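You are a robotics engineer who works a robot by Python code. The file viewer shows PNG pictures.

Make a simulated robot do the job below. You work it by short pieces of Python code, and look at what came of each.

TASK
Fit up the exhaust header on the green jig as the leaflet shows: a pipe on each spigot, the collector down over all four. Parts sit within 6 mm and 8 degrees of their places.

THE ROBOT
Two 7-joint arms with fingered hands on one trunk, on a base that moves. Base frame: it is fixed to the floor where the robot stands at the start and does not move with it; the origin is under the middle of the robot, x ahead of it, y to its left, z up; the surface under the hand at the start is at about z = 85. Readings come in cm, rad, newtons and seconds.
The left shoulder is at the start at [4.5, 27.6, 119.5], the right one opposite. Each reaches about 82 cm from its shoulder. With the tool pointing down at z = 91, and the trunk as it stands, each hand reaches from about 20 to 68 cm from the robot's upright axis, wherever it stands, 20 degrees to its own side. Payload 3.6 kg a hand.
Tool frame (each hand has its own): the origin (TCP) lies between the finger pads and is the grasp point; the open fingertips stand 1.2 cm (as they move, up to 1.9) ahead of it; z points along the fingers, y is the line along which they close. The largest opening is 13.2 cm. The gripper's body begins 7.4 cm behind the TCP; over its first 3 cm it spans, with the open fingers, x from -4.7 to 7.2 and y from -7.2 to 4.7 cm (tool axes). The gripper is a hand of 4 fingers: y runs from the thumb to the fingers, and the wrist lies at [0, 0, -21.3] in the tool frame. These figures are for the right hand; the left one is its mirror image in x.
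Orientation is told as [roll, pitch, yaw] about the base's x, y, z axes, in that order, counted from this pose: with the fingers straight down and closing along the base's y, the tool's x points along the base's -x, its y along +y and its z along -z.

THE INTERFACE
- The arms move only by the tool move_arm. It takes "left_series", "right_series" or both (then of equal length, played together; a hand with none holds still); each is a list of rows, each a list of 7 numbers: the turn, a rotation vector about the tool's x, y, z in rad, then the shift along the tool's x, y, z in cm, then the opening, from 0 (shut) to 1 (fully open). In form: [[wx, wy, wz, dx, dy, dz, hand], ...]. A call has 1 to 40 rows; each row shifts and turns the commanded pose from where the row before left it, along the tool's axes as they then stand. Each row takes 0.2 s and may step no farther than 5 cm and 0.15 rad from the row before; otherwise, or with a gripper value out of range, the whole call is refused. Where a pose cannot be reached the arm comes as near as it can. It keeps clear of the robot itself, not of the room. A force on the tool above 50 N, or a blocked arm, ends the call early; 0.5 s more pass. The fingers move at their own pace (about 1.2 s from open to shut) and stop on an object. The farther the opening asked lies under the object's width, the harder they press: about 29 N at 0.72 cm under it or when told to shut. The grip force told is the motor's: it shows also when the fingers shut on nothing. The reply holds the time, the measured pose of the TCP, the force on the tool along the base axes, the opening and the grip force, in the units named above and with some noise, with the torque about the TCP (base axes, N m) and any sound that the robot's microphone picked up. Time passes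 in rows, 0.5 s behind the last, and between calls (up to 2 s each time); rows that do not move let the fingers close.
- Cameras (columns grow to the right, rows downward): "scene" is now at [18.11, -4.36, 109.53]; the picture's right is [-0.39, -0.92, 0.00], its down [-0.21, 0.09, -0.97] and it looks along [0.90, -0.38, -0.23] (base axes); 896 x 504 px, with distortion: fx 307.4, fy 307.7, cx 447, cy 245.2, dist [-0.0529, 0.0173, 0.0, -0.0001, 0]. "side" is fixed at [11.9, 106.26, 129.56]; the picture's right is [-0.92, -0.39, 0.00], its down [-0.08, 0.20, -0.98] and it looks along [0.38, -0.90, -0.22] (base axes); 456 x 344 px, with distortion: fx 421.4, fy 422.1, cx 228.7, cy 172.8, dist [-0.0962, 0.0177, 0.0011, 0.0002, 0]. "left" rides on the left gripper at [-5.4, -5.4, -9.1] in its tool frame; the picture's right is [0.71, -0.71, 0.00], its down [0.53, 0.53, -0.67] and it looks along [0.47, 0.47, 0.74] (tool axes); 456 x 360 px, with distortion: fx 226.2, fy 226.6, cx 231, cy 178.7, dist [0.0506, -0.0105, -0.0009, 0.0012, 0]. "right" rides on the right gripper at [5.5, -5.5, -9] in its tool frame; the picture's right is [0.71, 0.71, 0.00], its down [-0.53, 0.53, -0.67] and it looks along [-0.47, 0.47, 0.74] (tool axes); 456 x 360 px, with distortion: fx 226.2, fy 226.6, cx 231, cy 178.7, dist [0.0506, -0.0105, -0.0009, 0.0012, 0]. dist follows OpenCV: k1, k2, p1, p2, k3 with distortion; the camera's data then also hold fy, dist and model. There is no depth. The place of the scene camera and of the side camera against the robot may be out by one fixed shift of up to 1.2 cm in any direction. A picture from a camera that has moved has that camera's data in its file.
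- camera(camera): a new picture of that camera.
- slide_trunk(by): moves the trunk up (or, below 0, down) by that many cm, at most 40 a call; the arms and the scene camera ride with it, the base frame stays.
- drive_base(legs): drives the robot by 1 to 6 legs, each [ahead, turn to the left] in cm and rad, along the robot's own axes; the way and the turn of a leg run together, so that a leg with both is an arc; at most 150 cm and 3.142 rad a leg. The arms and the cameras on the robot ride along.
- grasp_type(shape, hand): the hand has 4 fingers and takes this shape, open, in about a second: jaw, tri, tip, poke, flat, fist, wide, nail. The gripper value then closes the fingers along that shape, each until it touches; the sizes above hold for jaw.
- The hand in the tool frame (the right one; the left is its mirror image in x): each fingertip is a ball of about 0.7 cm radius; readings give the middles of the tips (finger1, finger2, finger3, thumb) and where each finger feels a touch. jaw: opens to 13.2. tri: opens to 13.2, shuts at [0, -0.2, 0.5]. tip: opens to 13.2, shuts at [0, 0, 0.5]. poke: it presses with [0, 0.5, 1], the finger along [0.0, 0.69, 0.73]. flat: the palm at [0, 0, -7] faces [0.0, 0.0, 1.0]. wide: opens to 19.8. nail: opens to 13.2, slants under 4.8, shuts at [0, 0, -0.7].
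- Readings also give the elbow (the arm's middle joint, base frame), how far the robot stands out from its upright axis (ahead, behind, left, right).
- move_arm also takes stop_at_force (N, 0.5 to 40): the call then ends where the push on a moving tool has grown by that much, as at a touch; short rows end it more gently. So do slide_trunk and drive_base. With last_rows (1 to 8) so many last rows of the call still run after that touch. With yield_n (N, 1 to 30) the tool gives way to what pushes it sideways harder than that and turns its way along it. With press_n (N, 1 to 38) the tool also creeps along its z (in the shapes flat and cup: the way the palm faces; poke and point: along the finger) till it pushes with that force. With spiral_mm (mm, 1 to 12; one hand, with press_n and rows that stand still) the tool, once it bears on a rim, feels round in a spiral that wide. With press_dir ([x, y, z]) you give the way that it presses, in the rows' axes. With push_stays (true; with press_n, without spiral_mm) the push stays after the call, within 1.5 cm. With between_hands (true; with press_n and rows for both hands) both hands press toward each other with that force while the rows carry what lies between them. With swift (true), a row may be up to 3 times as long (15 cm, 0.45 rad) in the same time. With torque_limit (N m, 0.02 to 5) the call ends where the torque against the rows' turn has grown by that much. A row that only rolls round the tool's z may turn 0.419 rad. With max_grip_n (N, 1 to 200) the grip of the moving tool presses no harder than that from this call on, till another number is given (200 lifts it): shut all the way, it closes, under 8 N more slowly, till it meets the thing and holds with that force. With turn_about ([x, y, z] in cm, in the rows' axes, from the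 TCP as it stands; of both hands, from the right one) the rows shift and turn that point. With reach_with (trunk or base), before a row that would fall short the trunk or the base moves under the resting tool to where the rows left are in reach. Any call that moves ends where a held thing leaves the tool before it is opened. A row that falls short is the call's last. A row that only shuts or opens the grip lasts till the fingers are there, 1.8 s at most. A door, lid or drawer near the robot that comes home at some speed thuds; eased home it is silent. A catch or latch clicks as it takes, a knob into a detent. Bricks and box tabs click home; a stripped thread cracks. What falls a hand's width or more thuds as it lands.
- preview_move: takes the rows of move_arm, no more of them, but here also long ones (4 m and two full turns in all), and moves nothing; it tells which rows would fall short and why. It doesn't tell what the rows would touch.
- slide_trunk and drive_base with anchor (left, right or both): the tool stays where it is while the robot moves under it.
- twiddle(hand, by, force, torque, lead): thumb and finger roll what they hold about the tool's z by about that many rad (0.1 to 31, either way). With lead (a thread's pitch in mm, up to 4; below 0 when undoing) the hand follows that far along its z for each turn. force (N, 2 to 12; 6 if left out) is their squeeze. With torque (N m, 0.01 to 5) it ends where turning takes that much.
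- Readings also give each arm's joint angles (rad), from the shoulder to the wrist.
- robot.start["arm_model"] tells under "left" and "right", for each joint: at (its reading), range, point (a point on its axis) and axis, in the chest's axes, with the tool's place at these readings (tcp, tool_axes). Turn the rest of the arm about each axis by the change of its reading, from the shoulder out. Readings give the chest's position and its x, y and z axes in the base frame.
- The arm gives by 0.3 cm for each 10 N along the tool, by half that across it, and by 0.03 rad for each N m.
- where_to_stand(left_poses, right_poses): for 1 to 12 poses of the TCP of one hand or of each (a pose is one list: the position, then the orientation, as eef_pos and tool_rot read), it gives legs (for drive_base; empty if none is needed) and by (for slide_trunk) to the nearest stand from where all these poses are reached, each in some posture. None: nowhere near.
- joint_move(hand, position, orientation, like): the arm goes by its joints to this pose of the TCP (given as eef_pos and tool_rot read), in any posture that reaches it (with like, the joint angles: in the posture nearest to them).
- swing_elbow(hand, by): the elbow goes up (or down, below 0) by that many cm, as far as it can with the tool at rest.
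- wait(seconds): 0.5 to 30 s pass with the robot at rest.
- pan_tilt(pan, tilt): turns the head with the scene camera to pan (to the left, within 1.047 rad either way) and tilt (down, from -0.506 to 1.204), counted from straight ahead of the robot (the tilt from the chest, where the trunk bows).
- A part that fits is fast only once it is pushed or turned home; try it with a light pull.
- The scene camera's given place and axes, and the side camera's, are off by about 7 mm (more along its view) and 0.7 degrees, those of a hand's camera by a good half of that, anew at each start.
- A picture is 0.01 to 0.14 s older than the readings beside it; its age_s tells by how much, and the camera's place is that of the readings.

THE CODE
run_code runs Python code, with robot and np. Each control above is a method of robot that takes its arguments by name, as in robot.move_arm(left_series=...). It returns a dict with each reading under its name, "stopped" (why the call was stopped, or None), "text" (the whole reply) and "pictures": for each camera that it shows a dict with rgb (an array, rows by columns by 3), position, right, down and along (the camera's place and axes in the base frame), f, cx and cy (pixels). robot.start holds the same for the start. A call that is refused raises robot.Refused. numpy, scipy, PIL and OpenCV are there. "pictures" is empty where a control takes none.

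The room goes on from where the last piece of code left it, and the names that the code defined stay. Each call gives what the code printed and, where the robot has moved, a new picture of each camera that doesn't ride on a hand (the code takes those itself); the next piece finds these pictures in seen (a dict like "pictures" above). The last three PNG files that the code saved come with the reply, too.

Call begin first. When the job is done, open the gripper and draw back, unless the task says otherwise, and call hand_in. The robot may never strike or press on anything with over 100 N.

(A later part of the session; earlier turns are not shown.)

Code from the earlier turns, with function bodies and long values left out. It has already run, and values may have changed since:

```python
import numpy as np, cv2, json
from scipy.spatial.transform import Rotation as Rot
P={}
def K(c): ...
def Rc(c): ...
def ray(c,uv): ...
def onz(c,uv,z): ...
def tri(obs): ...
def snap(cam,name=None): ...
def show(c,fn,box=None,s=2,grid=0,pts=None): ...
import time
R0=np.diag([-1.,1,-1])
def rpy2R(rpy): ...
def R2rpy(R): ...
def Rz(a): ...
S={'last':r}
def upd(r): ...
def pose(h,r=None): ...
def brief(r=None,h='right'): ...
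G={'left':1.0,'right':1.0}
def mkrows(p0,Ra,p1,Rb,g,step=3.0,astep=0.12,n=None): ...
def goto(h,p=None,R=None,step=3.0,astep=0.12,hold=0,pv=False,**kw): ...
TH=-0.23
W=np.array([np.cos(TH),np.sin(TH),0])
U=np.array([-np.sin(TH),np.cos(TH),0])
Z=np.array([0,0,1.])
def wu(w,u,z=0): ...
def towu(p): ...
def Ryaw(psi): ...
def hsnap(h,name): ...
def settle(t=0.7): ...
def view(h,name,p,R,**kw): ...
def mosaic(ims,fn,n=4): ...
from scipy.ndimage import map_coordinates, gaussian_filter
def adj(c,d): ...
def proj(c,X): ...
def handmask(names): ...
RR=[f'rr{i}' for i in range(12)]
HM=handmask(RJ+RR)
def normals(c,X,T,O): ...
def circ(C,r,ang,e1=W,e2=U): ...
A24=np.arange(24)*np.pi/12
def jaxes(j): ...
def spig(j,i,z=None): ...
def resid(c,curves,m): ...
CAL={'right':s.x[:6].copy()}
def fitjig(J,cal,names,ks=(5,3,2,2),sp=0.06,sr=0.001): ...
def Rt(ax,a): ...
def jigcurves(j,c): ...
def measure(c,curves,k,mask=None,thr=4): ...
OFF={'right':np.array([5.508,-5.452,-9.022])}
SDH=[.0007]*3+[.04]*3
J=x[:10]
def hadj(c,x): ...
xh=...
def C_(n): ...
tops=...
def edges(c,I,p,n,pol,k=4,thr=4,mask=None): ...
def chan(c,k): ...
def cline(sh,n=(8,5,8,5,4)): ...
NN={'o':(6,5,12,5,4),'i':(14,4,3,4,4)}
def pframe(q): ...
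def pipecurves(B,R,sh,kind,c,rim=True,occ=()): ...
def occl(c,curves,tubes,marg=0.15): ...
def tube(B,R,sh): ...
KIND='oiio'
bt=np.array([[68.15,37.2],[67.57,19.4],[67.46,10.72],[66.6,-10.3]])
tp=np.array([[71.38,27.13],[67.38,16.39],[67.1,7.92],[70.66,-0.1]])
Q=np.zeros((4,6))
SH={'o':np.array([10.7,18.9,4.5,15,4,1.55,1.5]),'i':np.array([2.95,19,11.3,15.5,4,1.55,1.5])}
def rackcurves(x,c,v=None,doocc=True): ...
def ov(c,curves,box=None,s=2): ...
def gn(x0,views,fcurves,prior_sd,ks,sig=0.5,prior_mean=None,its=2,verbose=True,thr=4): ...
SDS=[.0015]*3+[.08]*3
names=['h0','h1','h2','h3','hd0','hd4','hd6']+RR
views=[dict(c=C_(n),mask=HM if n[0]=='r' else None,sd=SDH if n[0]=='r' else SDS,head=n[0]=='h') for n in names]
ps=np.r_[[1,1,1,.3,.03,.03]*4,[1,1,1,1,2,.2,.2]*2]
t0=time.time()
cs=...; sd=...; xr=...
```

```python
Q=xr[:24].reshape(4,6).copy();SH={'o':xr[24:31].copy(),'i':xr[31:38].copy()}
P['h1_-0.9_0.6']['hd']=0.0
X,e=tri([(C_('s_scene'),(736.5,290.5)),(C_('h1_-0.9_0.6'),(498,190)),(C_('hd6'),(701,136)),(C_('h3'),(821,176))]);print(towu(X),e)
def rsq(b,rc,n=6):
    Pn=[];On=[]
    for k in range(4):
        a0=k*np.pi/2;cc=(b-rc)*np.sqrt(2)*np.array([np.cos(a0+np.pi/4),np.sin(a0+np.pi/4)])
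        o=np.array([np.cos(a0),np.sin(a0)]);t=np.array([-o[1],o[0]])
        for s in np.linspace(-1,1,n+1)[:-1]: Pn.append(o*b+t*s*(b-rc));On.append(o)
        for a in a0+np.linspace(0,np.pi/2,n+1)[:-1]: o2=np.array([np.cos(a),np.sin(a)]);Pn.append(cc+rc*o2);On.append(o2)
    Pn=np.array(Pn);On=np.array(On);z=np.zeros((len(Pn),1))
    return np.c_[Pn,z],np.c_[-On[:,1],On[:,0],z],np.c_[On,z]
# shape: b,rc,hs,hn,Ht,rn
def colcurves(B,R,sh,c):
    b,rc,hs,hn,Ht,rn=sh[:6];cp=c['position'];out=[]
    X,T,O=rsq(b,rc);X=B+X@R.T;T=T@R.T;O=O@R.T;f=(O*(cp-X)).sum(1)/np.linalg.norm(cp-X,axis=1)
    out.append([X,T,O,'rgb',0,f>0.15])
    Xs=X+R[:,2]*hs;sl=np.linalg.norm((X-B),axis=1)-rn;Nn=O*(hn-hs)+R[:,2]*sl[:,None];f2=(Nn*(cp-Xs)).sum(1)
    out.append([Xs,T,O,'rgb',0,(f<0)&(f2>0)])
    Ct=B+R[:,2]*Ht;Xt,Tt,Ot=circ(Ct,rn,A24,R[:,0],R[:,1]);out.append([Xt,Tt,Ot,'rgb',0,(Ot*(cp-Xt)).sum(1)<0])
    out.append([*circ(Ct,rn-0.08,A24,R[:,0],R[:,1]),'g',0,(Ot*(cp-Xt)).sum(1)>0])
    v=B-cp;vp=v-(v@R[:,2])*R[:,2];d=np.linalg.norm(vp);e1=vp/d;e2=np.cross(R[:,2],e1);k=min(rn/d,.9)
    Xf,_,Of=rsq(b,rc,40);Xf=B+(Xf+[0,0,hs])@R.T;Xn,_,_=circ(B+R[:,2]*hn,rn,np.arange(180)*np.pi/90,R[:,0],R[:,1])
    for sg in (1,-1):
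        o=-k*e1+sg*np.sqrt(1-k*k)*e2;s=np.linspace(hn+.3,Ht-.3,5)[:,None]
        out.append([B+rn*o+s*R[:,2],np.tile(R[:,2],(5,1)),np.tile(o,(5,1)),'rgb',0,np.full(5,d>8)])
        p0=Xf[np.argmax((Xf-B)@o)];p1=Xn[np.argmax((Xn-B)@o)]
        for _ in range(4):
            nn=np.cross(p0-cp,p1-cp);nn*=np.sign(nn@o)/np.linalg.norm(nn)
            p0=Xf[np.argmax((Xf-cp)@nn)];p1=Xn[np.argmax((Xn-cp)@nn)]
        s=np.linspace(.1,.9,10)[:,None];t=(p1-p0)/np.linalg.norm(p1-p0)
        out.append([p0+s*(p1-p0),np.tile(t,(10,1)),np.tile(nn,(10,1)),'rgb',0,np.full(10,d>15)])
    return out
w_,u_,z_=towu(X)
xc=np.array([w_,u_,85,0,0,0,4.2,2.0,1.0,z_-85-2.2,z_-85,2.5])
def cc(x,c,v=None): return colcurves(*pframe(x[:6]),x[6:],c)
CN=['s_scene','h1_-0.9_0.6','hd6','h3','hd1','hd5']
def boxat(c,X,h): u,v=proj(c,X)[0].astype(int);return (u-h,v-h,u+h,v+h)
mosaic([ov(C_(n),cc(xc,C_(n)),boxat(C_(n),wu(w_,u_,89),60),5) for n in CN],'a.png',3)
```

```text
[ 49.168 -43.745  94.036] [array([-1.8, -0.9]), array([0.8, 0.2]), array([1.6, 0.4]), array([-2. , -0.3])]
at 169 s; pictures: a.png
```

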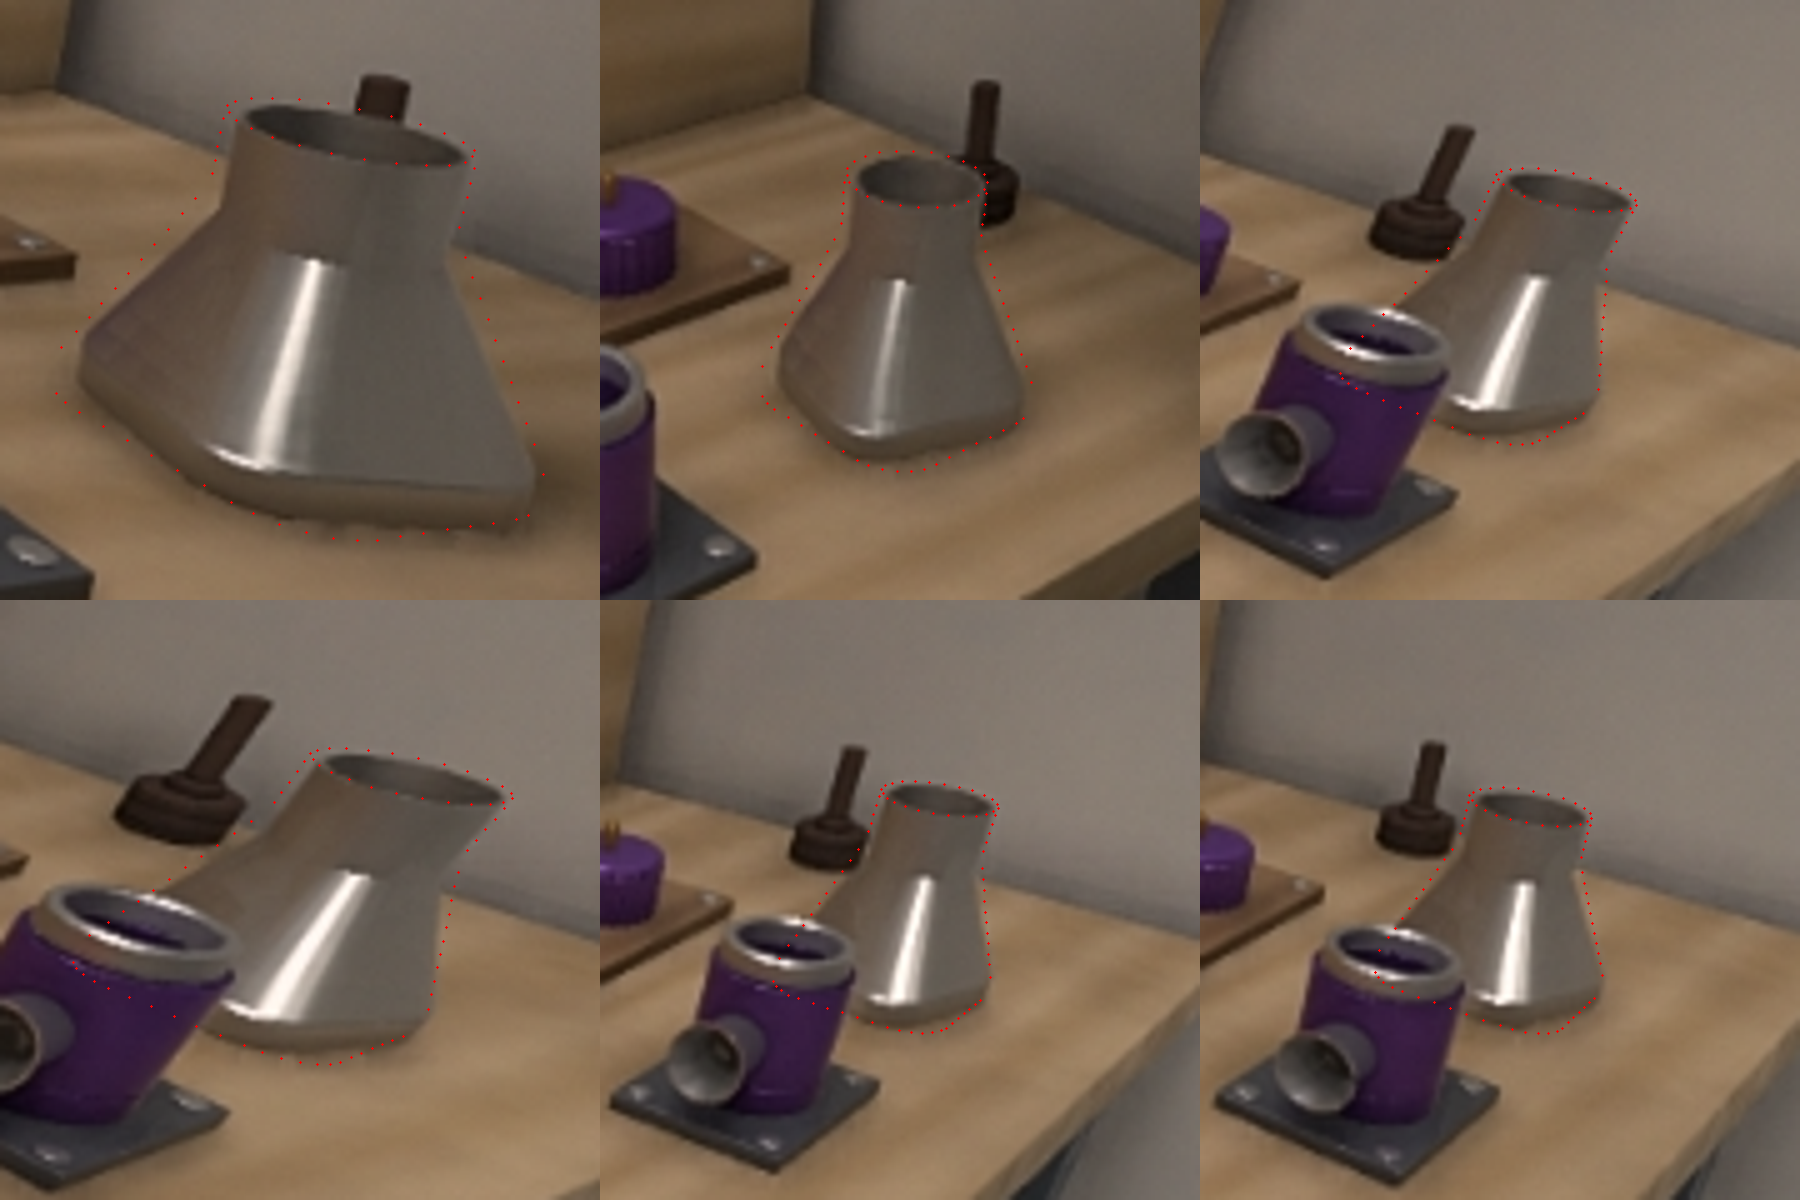

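```python
xc=np.array([w_,u_,85,-0.25,0,0,3.9,1.9,1.0,6.5,8.9,2.3])
views=[dict(c=C_(n),sd=[.002]*3+[.1]*3) for n in CN]
xc,D,cs,sd=gn(xc,views,cc,[1,1,.05,.5,0,0,.5,.5,.4,1,1,.4],(4,3,2,1.5,1.5),thr=2.5);print(xc,sd,sep='\n')
mosaic([ov(c,cc(xc,c),boxat(c,wu(w_,u_,89),60),5) for c in cs[:3]],'a.png',3)
show(P['h1_0.35_0.35'],'b.png',box=(690,95,896,300),s=5)
show(P['h1'],'c.png',box=(685,140,790,230),s=10)
```

```text
med [(76, 0.15), (78, 0.14), (74, 0.13), (73, 0.16), (76, 0.16), (78, 0.13)]
[ 49.026 -43.687  84.998  -0.313   0.      0.      3.903   1.968   1.435   6.241   9.008   2.257]
[0.095 0.16  0.047 0.011 0.    0.    0.04  0.112 0.099 0.049 0.03  0.011]
at 169 s; pictures: a.png, b.png, c.png
```

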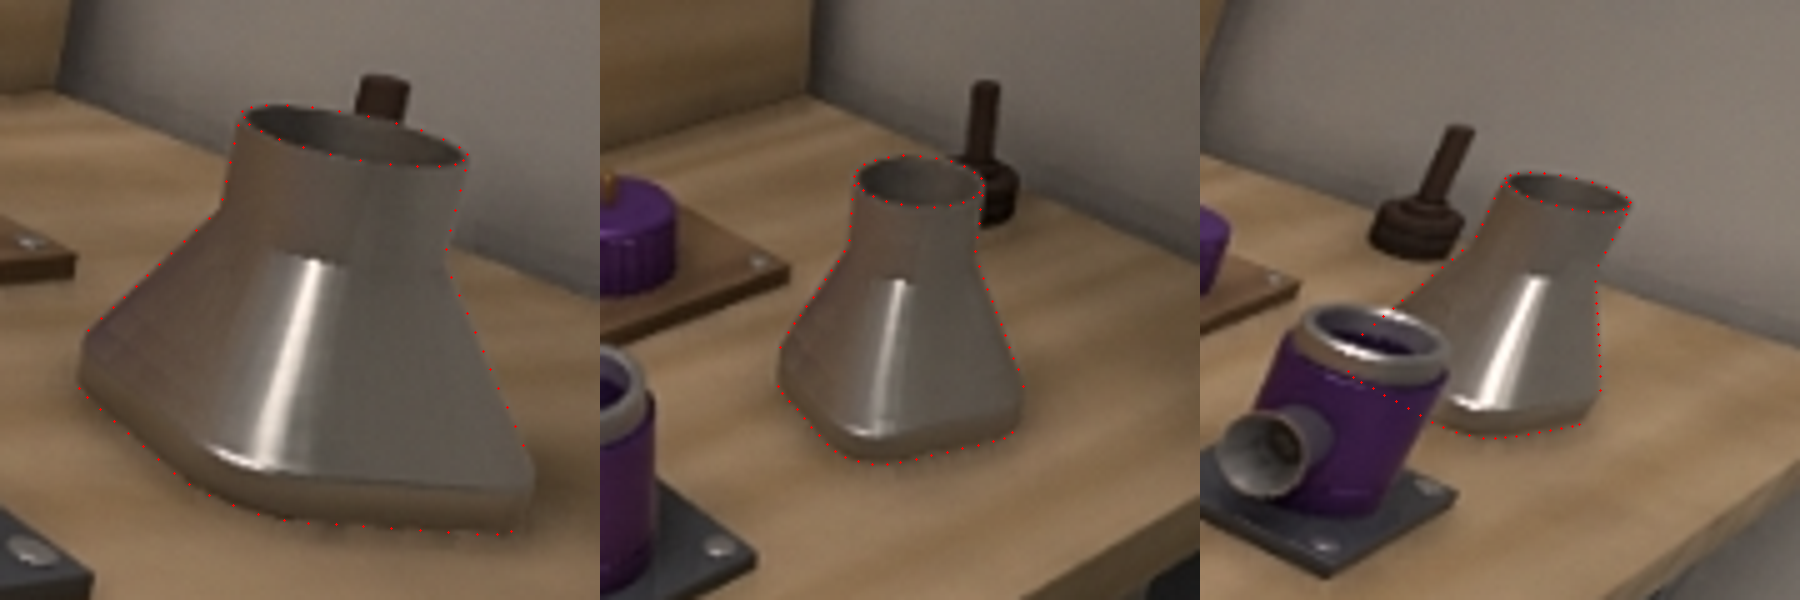

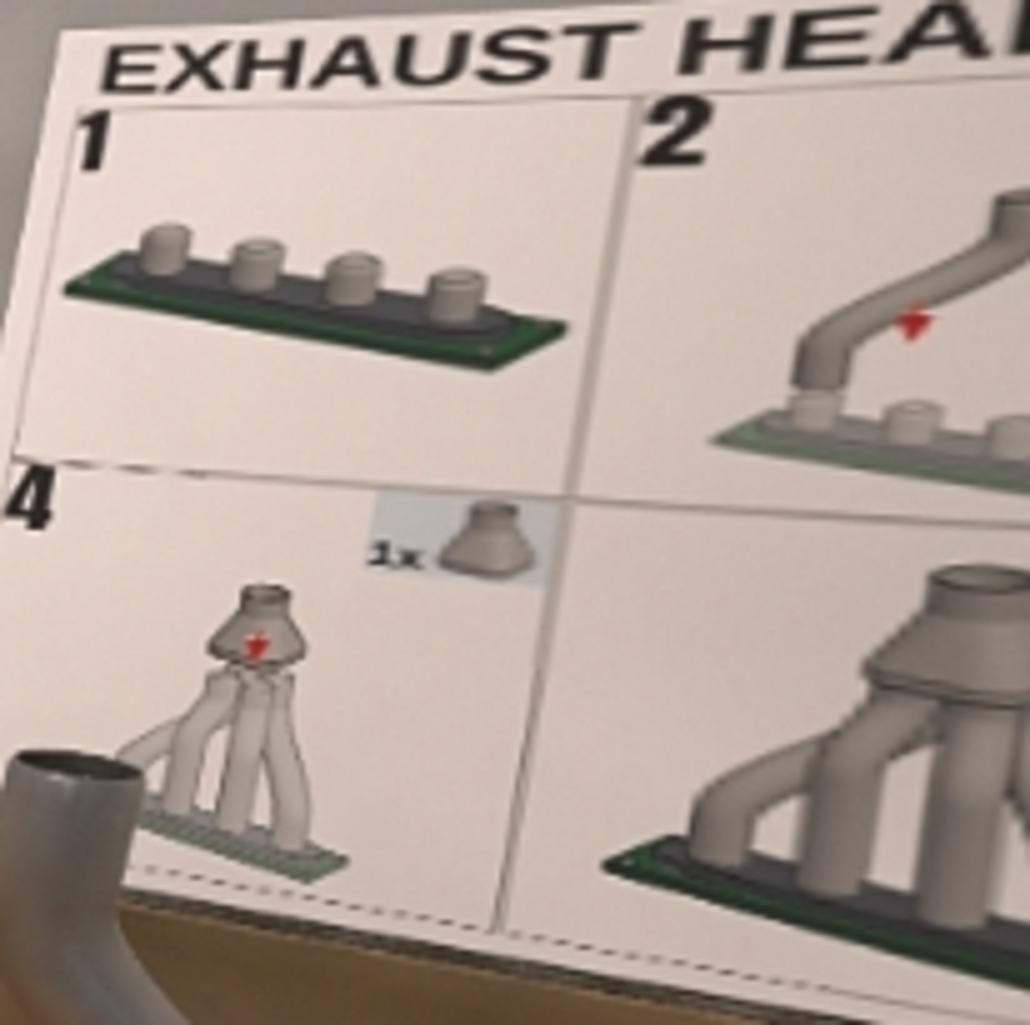

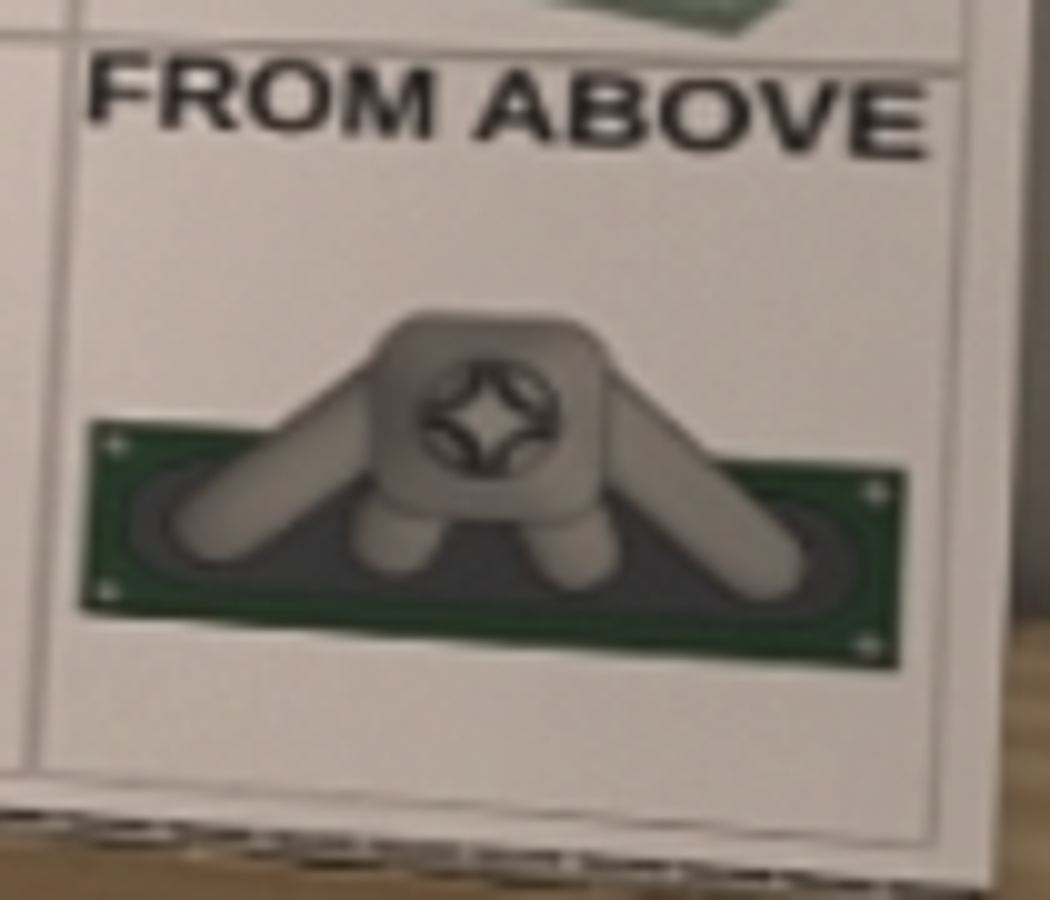

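```python
SHC=xc[6:].copy();QC=xc[:6].copy()
# rectify the panel in several pictures, align and average
S_=40;Wd,Hd=1280,720
def panel(n,corn):
    c=P[n];src=cv2.undistortPoints(np.array(corn,float).reshape(-1,1,2),K(c),np.array(c['dist'],float)).reshape(-1,2)
    dst=np.array([[-13.5,3.8],[13.5,3.8],[13.5,-3.8],[-13.5,-3.8]])*[S_,-S_]+[Wd/2,Hd-240]
    Hm=cv2.getPerspectiveTransform(dst.astype(np.float32),src.astype(np.float32))
    gx,gy=np.meshgrid(np.arange(Wd),np.arange(Hd));q=cv2.perspectiveTransform(np.stack([gx,gy],-1).reshape(-1,1,2).astype(float),Hm).reshape(-1,2)
    cc_=dict(c,position=np.zeros(3),right=np.array([1,0,0.]),down=np.array([0,1,0.]),along=np.array([0,0,1.]))
    uv=proj(cc_,np.c_[q,np.ones(len(q))]).reshape(Hd,Wd,2).astype(np.float32)
    return cv2.remap(c['rgb'],uv[...,0],uv[...,1],cv2.INTER_CUBIC)
c1=np.array([(91,420),(908,471),(899,671),(80,608)])/10+[685,140]-0.5
c0=np.array([(947,533),(1421,536),(1418,646),(945,637)])/5+[530,0]-0.5
A=[panel('h1',c1),panel('h0',c0)]
for a in A:
    for x in range(-12,13,3): cv2.line(a,(Wd//2+x*S_,0),(Wd//2+x*S_,Hd),(255,255,0),1)
    for y in range(-2,11,1): cv2.line(a,(0,Hd-240-y*S_),(Wd,Hd-240-y*S_),(255,255,0) if y%5==0 else (120,120,0),1)
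mosaic(A,'a.png',1)
```

```text
at 169 s; pictures: a.png
```

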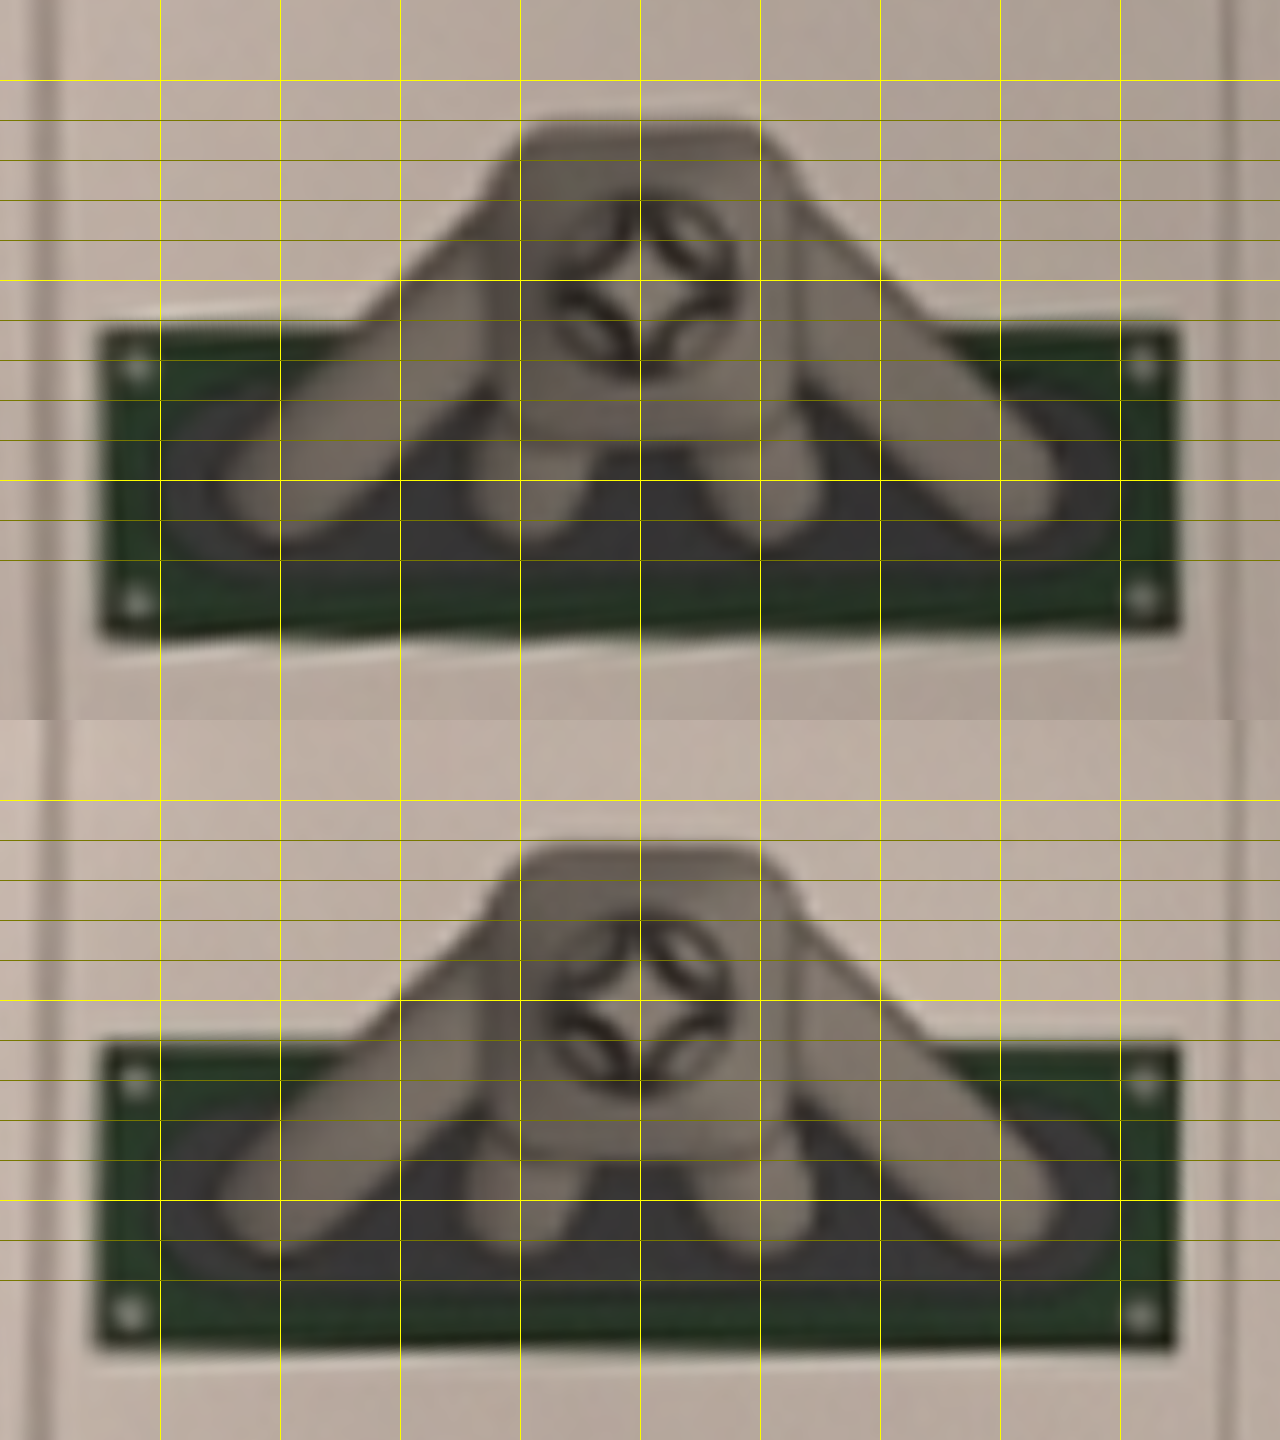

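```python
def hsnap(h,name):
    c=snap(h,name);p,R=pose(h);c['R']=R;c['cam']=h;c['pos0']=c['position'].copy();c['tcp0']=p
    if h in OFF:
        c['position']=(c['pos0']+p+R@OFF[h])/2;p=c['position']-R@OFF[h]
    c['tcp']=p
    return c
def ssnap(name):
    c=snap('scene',name);c['hd']=S['last']['robot x, y, heading'][2];c['cam']='scene';return c
def tcp(h='right'):
    c=hsnap(h,'tmp');return c['tcp'],c['R']
def servo(h,p,R,n=2,tol=0.06,**kw):
    for i in range(n):
        p0,Ra=tcp(h)
        if np.linalg.norm(p-p0)<tol and np.linalg.norm(Rot.from_matrix(Ra.T@R).as_rotvec())<0.003: break
        r=upd(robot.move_arm(**{h+'_series':mkrows(p0,Ra,p,R,G[h],1.0,0.05)+[[0]*6+[G[h]]]*2},**kw))
        if r['stopped']: print('STOPPED',r['stopped']);break
    p0,Ra=tcp(h);print('err',towu(p0-p),towu(Rot.from_matrix(Ra@R.T).as_rotvec()))
def grasp_pose(q,sh,dpsi,depth):
    B,R=pframe(q);top=B+R@[sh[0],0,sh[1]]
    return top-R[:,2]*(depth-0.5),R@Rz(dpsi)@R0
pg,Rg=grasp_pose(Q[0],SH['o'],np.radians(46.4),1.5);print(towu(pg),R2rpy(Rg))
upd(robot.pan_tilt(pan=-0.35,tilt=0.5))
G['right']=0.42
goto('right',wu(60,20,116),Rg)
goto('right',pg-Rg[:,2]*4,Rg,hold=2);servo('right',pg-Rg[:,2]*4,Rg,3);brief()
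c=hsnap('right','g0');s_=ssnap('g0s')
mosaic([ov(C_('g0'),rackcurves(xr,C_('g0')),None,2),ov(C_('g0s'),rackcurves(xr,C_('g0s')),(260,60,564,300),3)],'a.png',2)
```

```text
[ 71.423  27.093 103.544] [ 0.022  0.033 -0.651]
err [ 0.049  0.18  -0.017] [ 0.002 -0.006  0.005]
t 176.0 right pos [ 75.98  10.16 107.5 ] rot [ 0.026  0.029 -0.646] F [-1.1  0.6 -0.2] M [-0.02  0.03 -0.04] w 5.55 gf 0.0 stopped None
   > right joints allow a turn about the tool's z of: [3.491, -2.443]
at 176 s; pictures: scene, side, a.png
```

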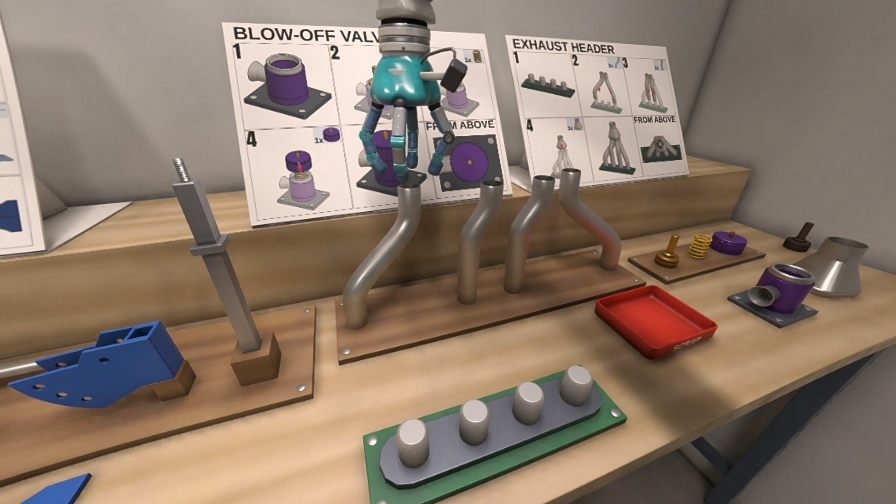

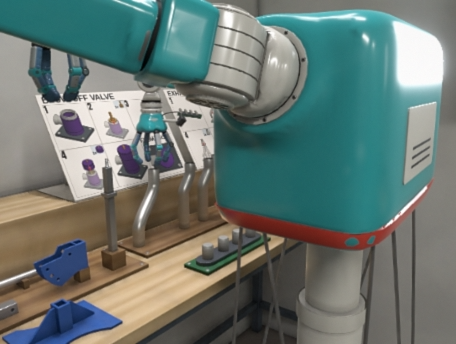

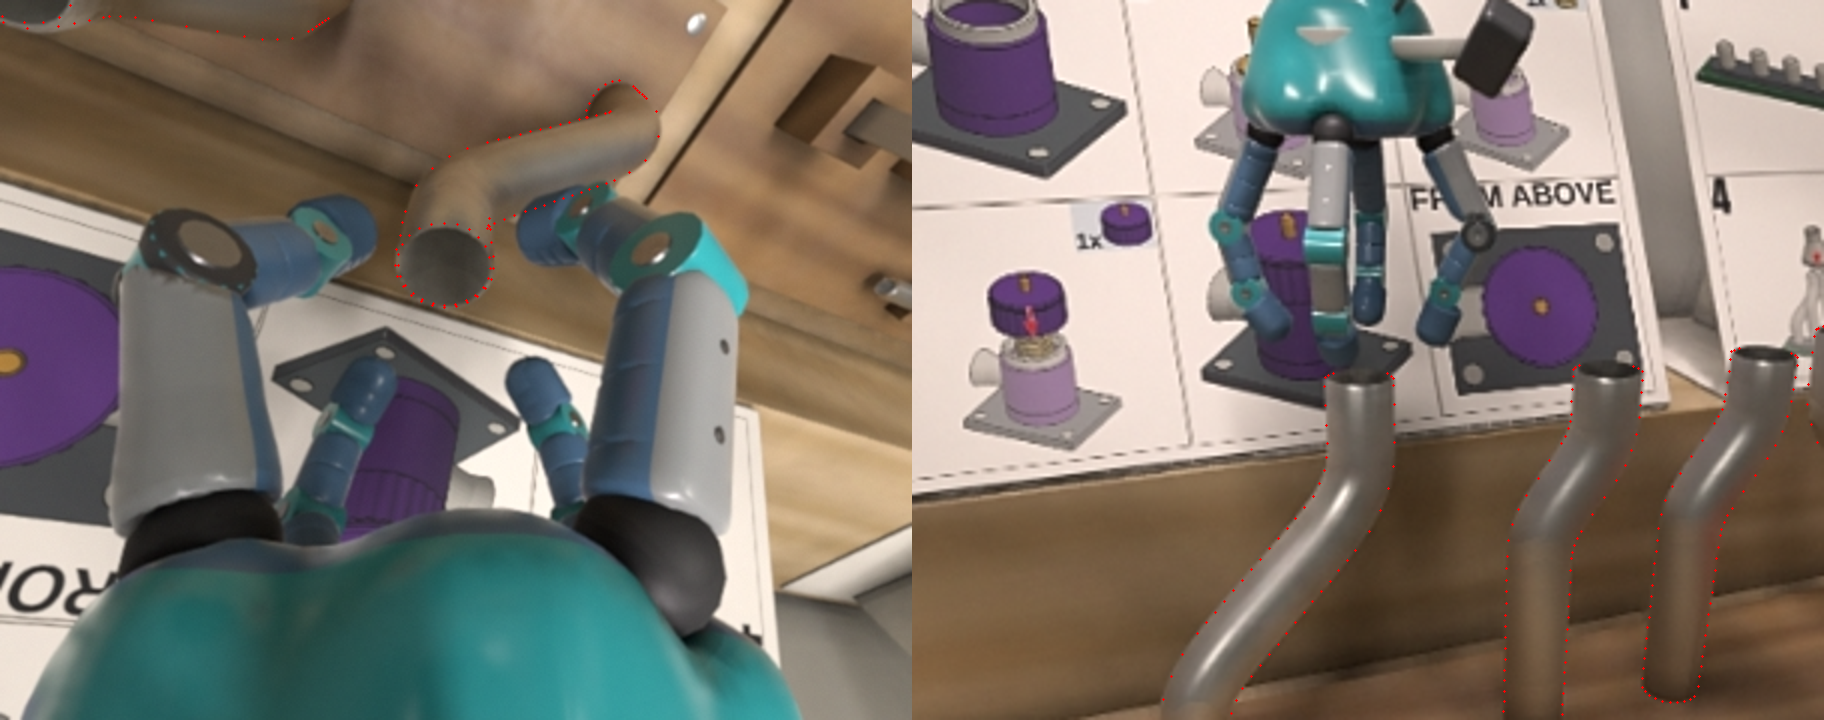

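```python
ph=pg-Rg[:,2]*4
def rel(h,d=(0,0,0),rv=(0,0,0),n=1,hold=2,**kw):
    p0,Ra=pose(h);Rb=Rot.from_rotvec(np.array(rv,float)).as_matrix()@Ra
    return upd(robot.move_arm(**{h+'_series':mkrows(p0,Ra,p0+np.array(d,float),Rb,G[h],n=n)+[[0]*6+[G[h]]]*hold},**kw))
def perr(p,R,h='right'):
    p0,Ra=tcp(h);print(towu(p0-p),towu(Rot.from_matrix(Ra@R.T).as_rotvec())*1000,S['last']['chest position'])
for d in [0,0,-.1,-.1,-.1,.1,.1,0,0]:
    rel('right',U*d);print(d,end=' ');perr(ph,Rg)
settle(1);perr(ph,Rg)
```

```text
0 [ 0.045  0.133 -0.032] [ 1.869 -5.728  4.784] [21.45, 36.32, 129.34]
0 [ 0.045  0.133 -0.027] [ 1.869 -5.728  4.784] [21.45, 36.32, 129.34]
-0.1 [ 0.018  0.075 -0.057] [ 1.869 -5.728  4.784] [21.45, 36.32, 129.34]
-0.1 [ 0.078 -0.075 -0.147] [ 1.869 -5.728  4.784] [21.45, 36.32, 129.34]
-0.1 [ 0.049 -0.123 -0.152] [ 1.869 -5.728  4.784] [21.45, 36.32, 129.34]
0.1 [ 0.033 -0.034 -0.107] [ 1.869 -5.728  4.784] [21.45, 36.32, 129.34]
0.1 [-0.091  0.014 -0.062] [ 1.869 -5.728  4.784] [21.45, 36.32, 129.34]
0 [-0.096  0.033 -0.052] [ 1.869 -5.728  4.784] [21.45, 36.32, 129.34]
0 [-0.096  0.033 -0.052] [ 1.869 -5.728  4.784] [21.45, 36.32, 129.34]
[-0.095  0.028 -0.052] [ 1.869 -5.728  4.784] [21.45, 36.32, 129.34]
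at 183 s; pictures: scene, side
```

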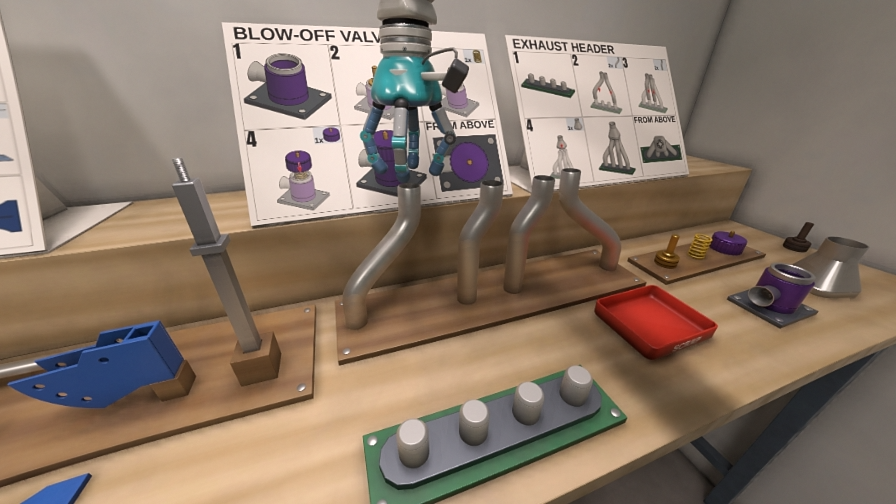

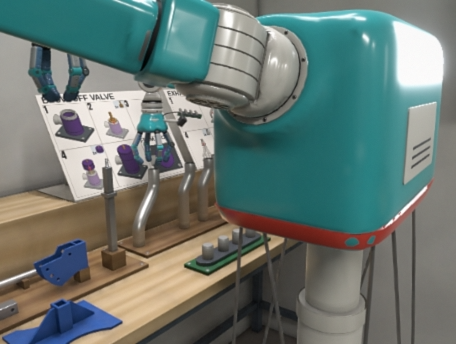

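```python
p0,Ra=tcp();r=rel('right',pg-p0,n=4,stop_at_force=6);brief(r);perr(pg,Rg)
p0,Ra=tcp()
if np.linalg.norm(pg-p0)>0.08: r=rel('right',pg-p0);perr(pg,Rg)
def grip(h,g,n=1,hold=2,**kw):
    gs=np.linspace(G[h],g,n+1)[1:];G[h]=g
    return upd(robot.move_arm(**{h+'_series':[[0]*6+[float(a)] for a in gs]+[[0]*6+[g]]*hold},**kw))
r=grip('right',0.28);print(r['right_fingertips'])
r=grip('right',0.1,n=5,hold=3);print(r['text'])
c=hsnap('right','g1');s_=ssnap('g1s')
mosaic([ov(C_('g1'),rackcurves(xr,C_('g1')),None,2),ov(C_('g1s'),rackcurves(xr,C_('g1s')),(260,100,564,340),3)],'a.png',2)
```

```text
t 186.1 right pos [ 75.73  10.24 103.51] rot [ 0.026  0.03  -0.644] F [ 0.  -0.6 -1.5] M [ 0.02 -0.03  0.03] w 5.55 gf 0.0 stopped None
   > right joints allow a turn about the tool's z of: [3.491, -2.443]
[ 0.056  0.058 -0.093] [ 2.281 -4.812  6.782] [21.42, 36.34, 129.81]
[0.052 0.078 0.071] [ 0.449 -4.002  4.846] [21.56, 36.39, 130.16]
[[2.54, 0.03, 0.51], [0.08, 2.53, 0.49], [-2.59, 0.03, 0.67], [0.01, -2.61, 0.51]]
time: 190.9
left_eef_pos: [62.56, 55.7, 127.05]
left_tool_rot: [0.001, 0.001, -0.228]
left_force: [0.3, 0.4, 0.3]
left_mean force: [0.18, -0.03, 0.21]
left_moment: [-0.04, -0.03, 0.0]
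left_grip_width: 2.03
left_grasp_force: 0.1
left_shape: jaw
left_fingertips: [[-1.79, 0.04, 0.51], [-0.03, 1.64, 0.49], [1.7, -0.06, 0.51], [0.02, -1.67, 0.54]]
left_joint angles: [1.59, 1.375, -1.038, 2.079, -1.131, 1.77, -0.445]
left_elbow: [53.76, 82.39, 141.41]
right_eef_pos: [75.68, 10.19, 103.58]
right_tool_rot: [0.024, 0.032, -0.646]
right_force: [1.1, -0.3, 0.0]
right_mean force: [-0.27, 0.66, 0.02]
right_moment: [0.02, 0.02, 0.02]
right_grip_width: 3.44
right_grasp_force: 29.0
right_shape: jaw
right_fingertips: [[2.04, -0.01, 0.36], [-0.02, 1.71, 0.29], [-1.81, 0.06, 0.3], [-0.02, -2.04, 0.3]]
right_touch: [[1.55, -0.12, 0.31], [0.03, 1.37, 0.36], [-1.56, -0.15, 0.32], [0.06, -1.75, 0.31]]
right_joint angles: [1.447, 0.422, -1.374, 0.833, 1.628, -1.421, -0.478]
right_elbow: [49.06, -0.29, 129.39]
right joints allow a turn about the tool's z of: [3.491, -2.443]
trunk travel left (down, up): [-57.9, 9.7]
robot x, y, heading: [21.54, 36.22, -0.233]
stands out: [64.4, 25.8, 58.6, 36.6]
chest position: [21.58, 36.38, 130.16]
chest axes: [[0.9739, -0.227, -0.0034], [0.227, 0.9739, -0.0001], [0.0034, -0.0007, 1.0]]
head pan, tilt: [-0.353, 0.499]
at 191 s; pictures: scene, side, a.png
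```

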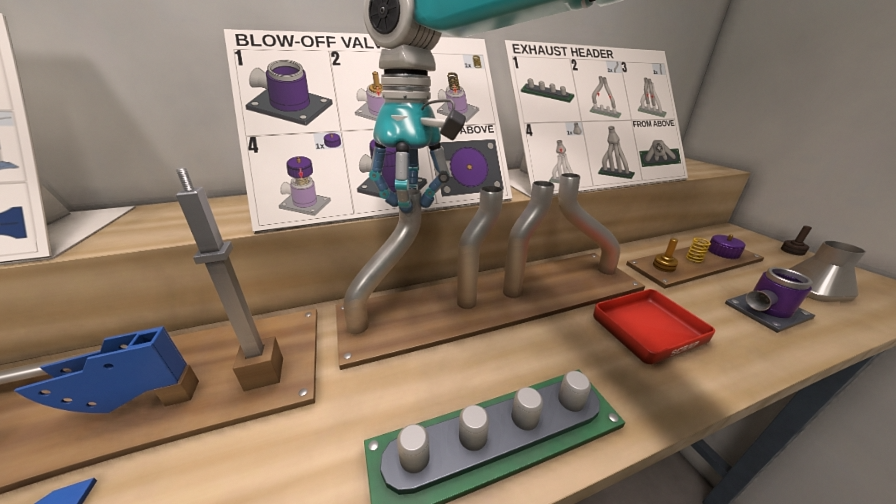

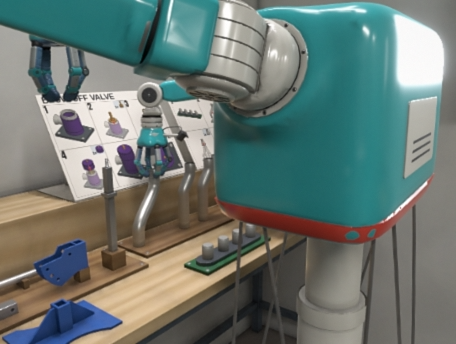

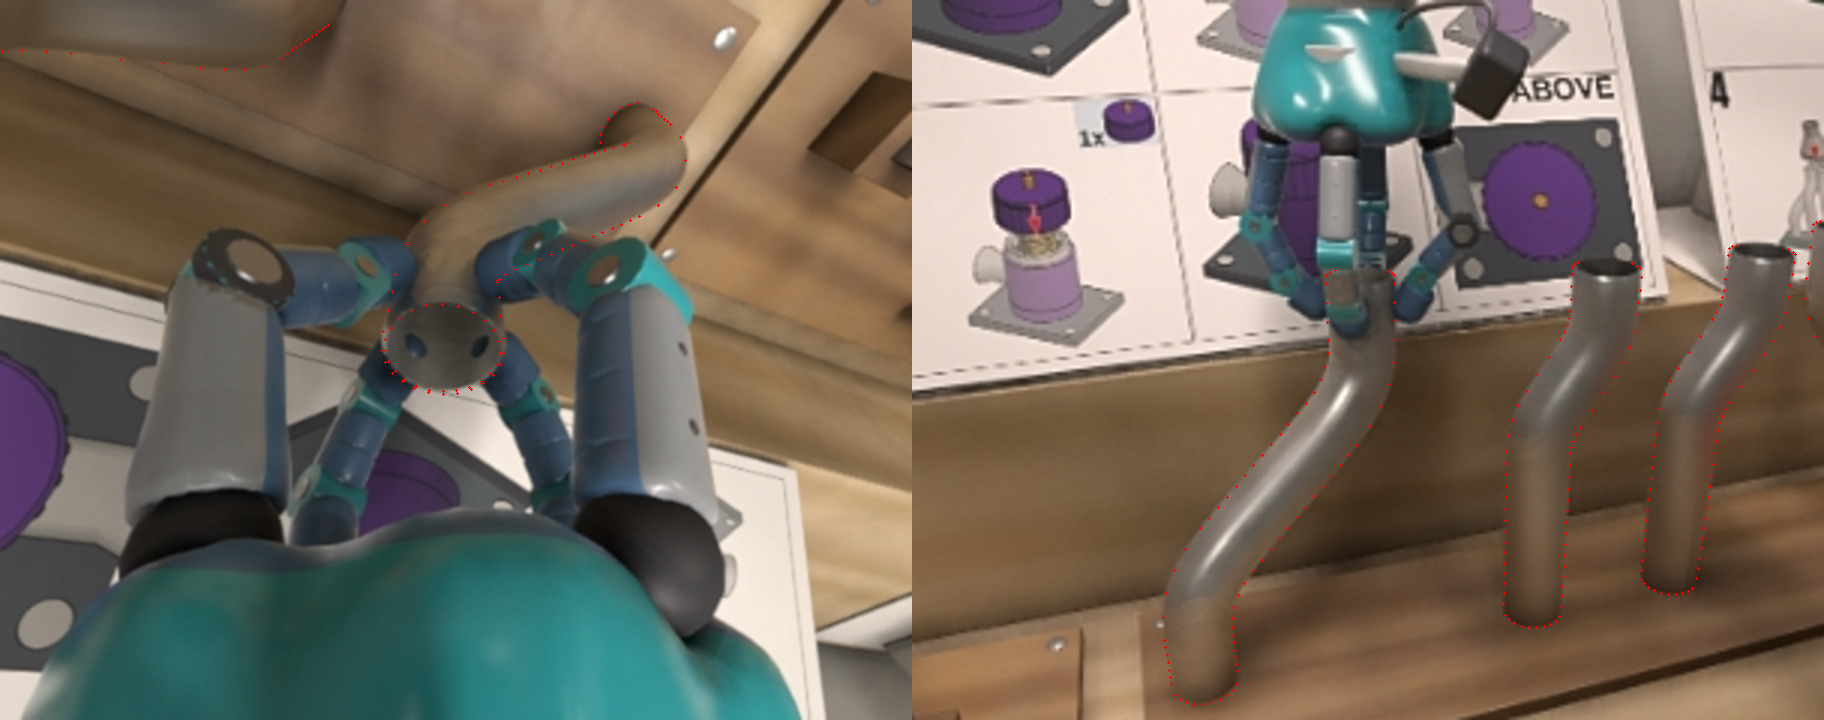

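```python
def fm(r=None,h='right'):
    r=r or S['last'];return towu(r.get(h+'_mean force',r[h+'_force']))
def st(h='right'):
    r=S['last'];print(towu(r[h+'_eef_pos']),r[h+'_tool_rot'],'F',fm(r,h),'M',towu(r[h+'_moment']),'w',r[h+'_grip_width'],r['stopped'],[l for l in r['text'].split('\n') if 'sound' in l or 'hear' in l])
ims=[]
for i,d in enumerate([0.5,1,1,1,1.5]):
    r=rel('right',Z*d,n=2,hold=4,stop_at_force=10);st()
    c=ssnap(f'l{i}');ims.append(show(c,None,(320,170,460,360),3))
    if r['stopped']:break
print(r['right_fingertips'],r.get('right_touch'))
mosaic(ims,'a.png',5)
```

```text
[ 71.359  27.153 104.27 ] [0.024, 0.03, -0.646] F [-0.052  0.573 -2.72 ] M [ 0.034 -0.013  0.   ] w 3.44 None []
[ 71.413  27.186 105.04 ] [0.024, 0.03, -0.646] F [-0.497  0.5   -2.67 ] M [0.   0.   0.01] w 3.44 None []
[ 71.322  27.309 106.18 ] [0.024, 0.03, -0.646] F [-0.048  0.513 -2.72 ] M [-0.027 -0.017 -0.02 ] w 3.42 None []
[ 71.44   27.244 107.22 ] [0.024, 0.03, -0.646] F [ 0.259 -0.052 -2.4  ] M [-0.093 -0.042 -0.04 ] w 3.43 None []
[ 71.357  27.379 108.53 ] [0.024, 0.03, -0.646] F [ 0.066 -0.149 -2.46 ] M [-0.097 -0.023 -0.03 ] w 3.43 None []
[[1.89, 0.01, 0.34], [-0.02, 1.71, 0.29], [-1.87, -0.08, 0.28], [-0.02, -2.04, 0.3]] [[1.62, -0.15, 0.25], [0.01, 1.36, 0.32], [-1.51, -0.12, 0.34], [-0.04, -1.71, 0.32]]
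at 200 s; pictures: scene, side
```

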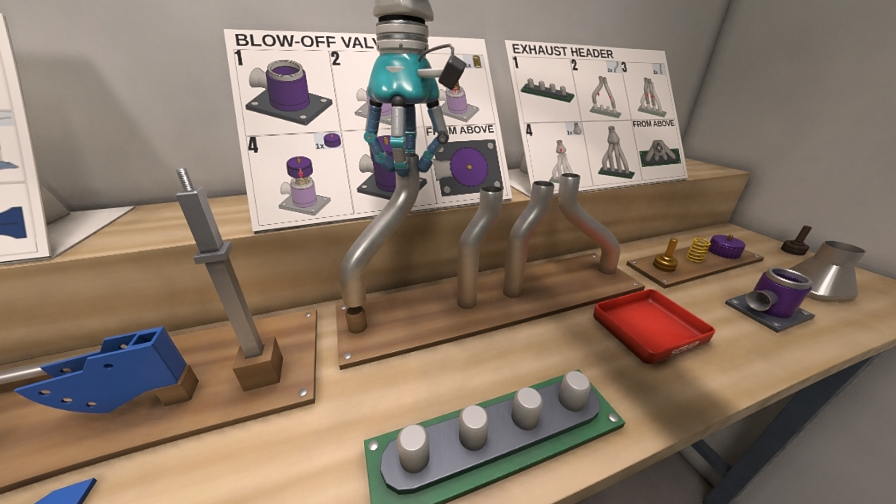

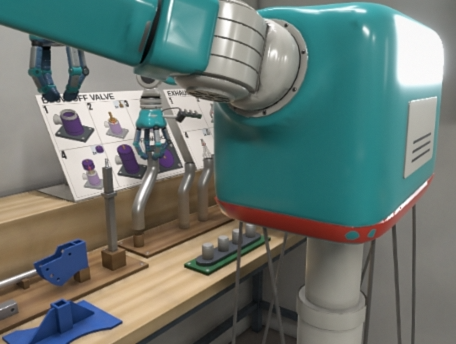

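```python
def fmask(c):
    I=cv2.GaussianBlur(c['rgb'].astype(np.float32),(0,0),0.8);m=((I[...,2]-I[...,0])>9).astype(np.uint8)
    m=cv2.morphologyEx(m,cv2.MORPH_OPEN,np.ones((3,3),np.uint8));m=cv2.dilate(m,np.ones((7,7),np.uint8))>0
    if c.get('cam') in('right','left'): m[250:]=True;m[118:250,65:150]=True;m[118:250,285:350]=True
    return m
def qof(B,R):
    a=R[:,2];tw=np.arcsin(a@W);tu=np.arcsin(a@U);R1=Rot.from_rotvec(tw*U-tu*W).as_matrix().T@R
    return np.r_[towu(B),(np.arctan2(R1[1,0],R1[0,0])-TH+np.pi)%(2*np.pi)-np.pi,tw,tu]
def topof(q,kind): B,R=pframe(q);return B+R@[SH[kind][0],0,SH[kind][1]]
PL={}  # placed pipes: index -> q
def jigc(c,tubes):
    cv=[list(x)+[np.ones(len(x[0]),bool)] for x in jigcurves(J,c)]
    if tubes is not None:
        sp=[(spig(J,i)-Z*np.linspace(1.2,3.5,4)[:,None],1.4,False) for i in range(4)]
        occl(c,cv,[(t,1.6,False) for t in tubes],0.3);occl(c,cv[4:],sp,0.2)
    return cv
def fitpipes(qs,names,ks=(6,4,2,1.5),fixed=None,ps=(1,1,1,.15,.08,.08),fn='a.png',sc=3,freeL=False,verbose=True):
    fixed={k:v for k,v in (PL if fixed is None else fixed).items() if k not in qs};keys=list(qs)
    def cur(x,c,v):
        fr={k:pframe(x[6*a:6*a+6]) for a,k in enumerate(keys)};sh={k:SH[k].copy() for k in 'oi'};sh['o'][:2]=x[-4:-2];sh['i'][:2]=x[-2:]
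        cvs={k:pipecurves(*fr[k],sh[KIND[k]],KIND[k],c) for k in keys};tb=None
        if v['meas']:
            fr.update({k:pframe(q) for k,q in fixed.items()});tb={k:tube(*fr[k],sh[KIND[k]]) for k in fr}
            for k in keys: occl(c,cvs[k],[(t,1.58,kk==k) for kk,t in tb.items()])
            tb=list(tb.values())
        return sum(cvs.values(),[])+jigc(c,tb)
    views=[dict(c=C_(n),mask=fmask(P[n]),sd=SDS if P[n]['cam']=='scene' else SDH) for n in names]
    x,D,cs,sd=gn(np.r_[np.concatenate([qs[k] for k in keys]),SH['o'][:2],SH['i'][:2]],views,cur,list(ps)*len(keys)+[.3*freeL]*4,ks,thr=3,verbose=verbose)
    out={k:x[6*a:6*a+6] for a,k in enumerate(keys)}
    if verbose:
        for a,k in enumerate(keys): print('pipe',k,out[k],'phi',np.round(np.degrees(out[k][3]-J[2]),1),'botJ',toJ(pframe(out[k])[0]),'topJ',toJ(topof(out[k],KIND[k])),'sd',sd[6*a:6*a+6])
        if freeL: print('L,H',x[-4:],sd[-4:])
    if fn:
        ims=[]
        for c,v in list(zip(cs,views))[:6]:
            v['meas']=True;cv=cur(x,c,v);pts=np.vstack([proj(c,q[0]) for q in cv])[v['m'][2]]
            pp=np.vstack([proj(c,tube(*pframe(out[k]),SH[KIND[k]])) for k in keys]);u0,v0=((pp.min(0)+pp.max(0))/2).astype(int)
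            ims.append(show(c,None,(u0-100,v0-130,u0+100,v0+130),sc,pts=pts))
        mosaic(ims,fn,min(3,len(ims)))
    return out
def toJ(p): a,b=jaxes(J);d=np.array(p)-wu(J[0],J[1]);return np.stack([d@a,d@b,d@Z],-1)
def frJ(w,u,z): a,b=jaxes(J);return wu(J[0],J[1],z)+a*w+b*u
def inhand(q,c): B,R=pframe(q);return c['R'].T@(B-c['tcp']),c['R'].T@R
def predict(ih,c): return qof(c['tcp']+c['R']@ih[0],c['R']@ih[1])
def toolfor(ih,B,R): Rt_=R@ih[1].T;return B-Rt_@ih[0],Rt_
IH=inhand(Q[0],P['g1']);print(IH)
rel('right',Z*3,n=2,hold=0)
Bt,Rt_=spig(J,0,93.5),Rz(TH+J[2]-np.radians(46.4))
p,R=toolfor(IH,Bt,Rt_);print(towu(p),R2rpy(R))
goto('right',p,R,step=1.5,astep=0.05,hold=2)
upd(robot.pan_tilt(pan=-0.45,tilt=0.7));settle(0.7);st()
c=hsnap('right','a0');ssnap('a0s');q0=predict(IH,c);print(q0)
q=fitpipes({0:q0},['a0','a0s'],ks=(10,6,4,2,1.5))[0];IH=inhand(q,c);print(IH)
```

```text
(array([ 6.734,  7.091, 17.885]), array([[-0.686, -0.728, -0.001],
       [-0.728,  0.686,  0.002],
       [-0.   ,  0.002, -1.   ]]))
[ 53.362  26.661 111.381] [ 0.002 -0.001 -0.247]
[ 53.628  26.555 111.19 ] [0.007, -0.002, -0.249] F [ 0.047 -0.071 -2.49 ] M [-0.074 -0.079  0.02 ] w 3.42 None []
[46.973 33.877 93.266 -0.834 -0.001 -0.005]
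med [(105, 0.19), (202, 0.22)]
pipe 0 [47.256 33.516 93.087 -0.853 -0.013  0.02 ] phi -47.6 botJ [ 0.493  8.614 93.087] topJ [  6.882   1.697 112.189] sd [0.017 0.014 0.027 0.005 0.003 0.002]
(array([ 6.444,  6.735, 18.061]), array([[-0.672, -0.74 ,  0.011],
       [-0.74 ,  0.672,  0.026],
       [-0.027,  0.009, -1.   ]]))
at 207 s; pictures: scene, side, a.png
```

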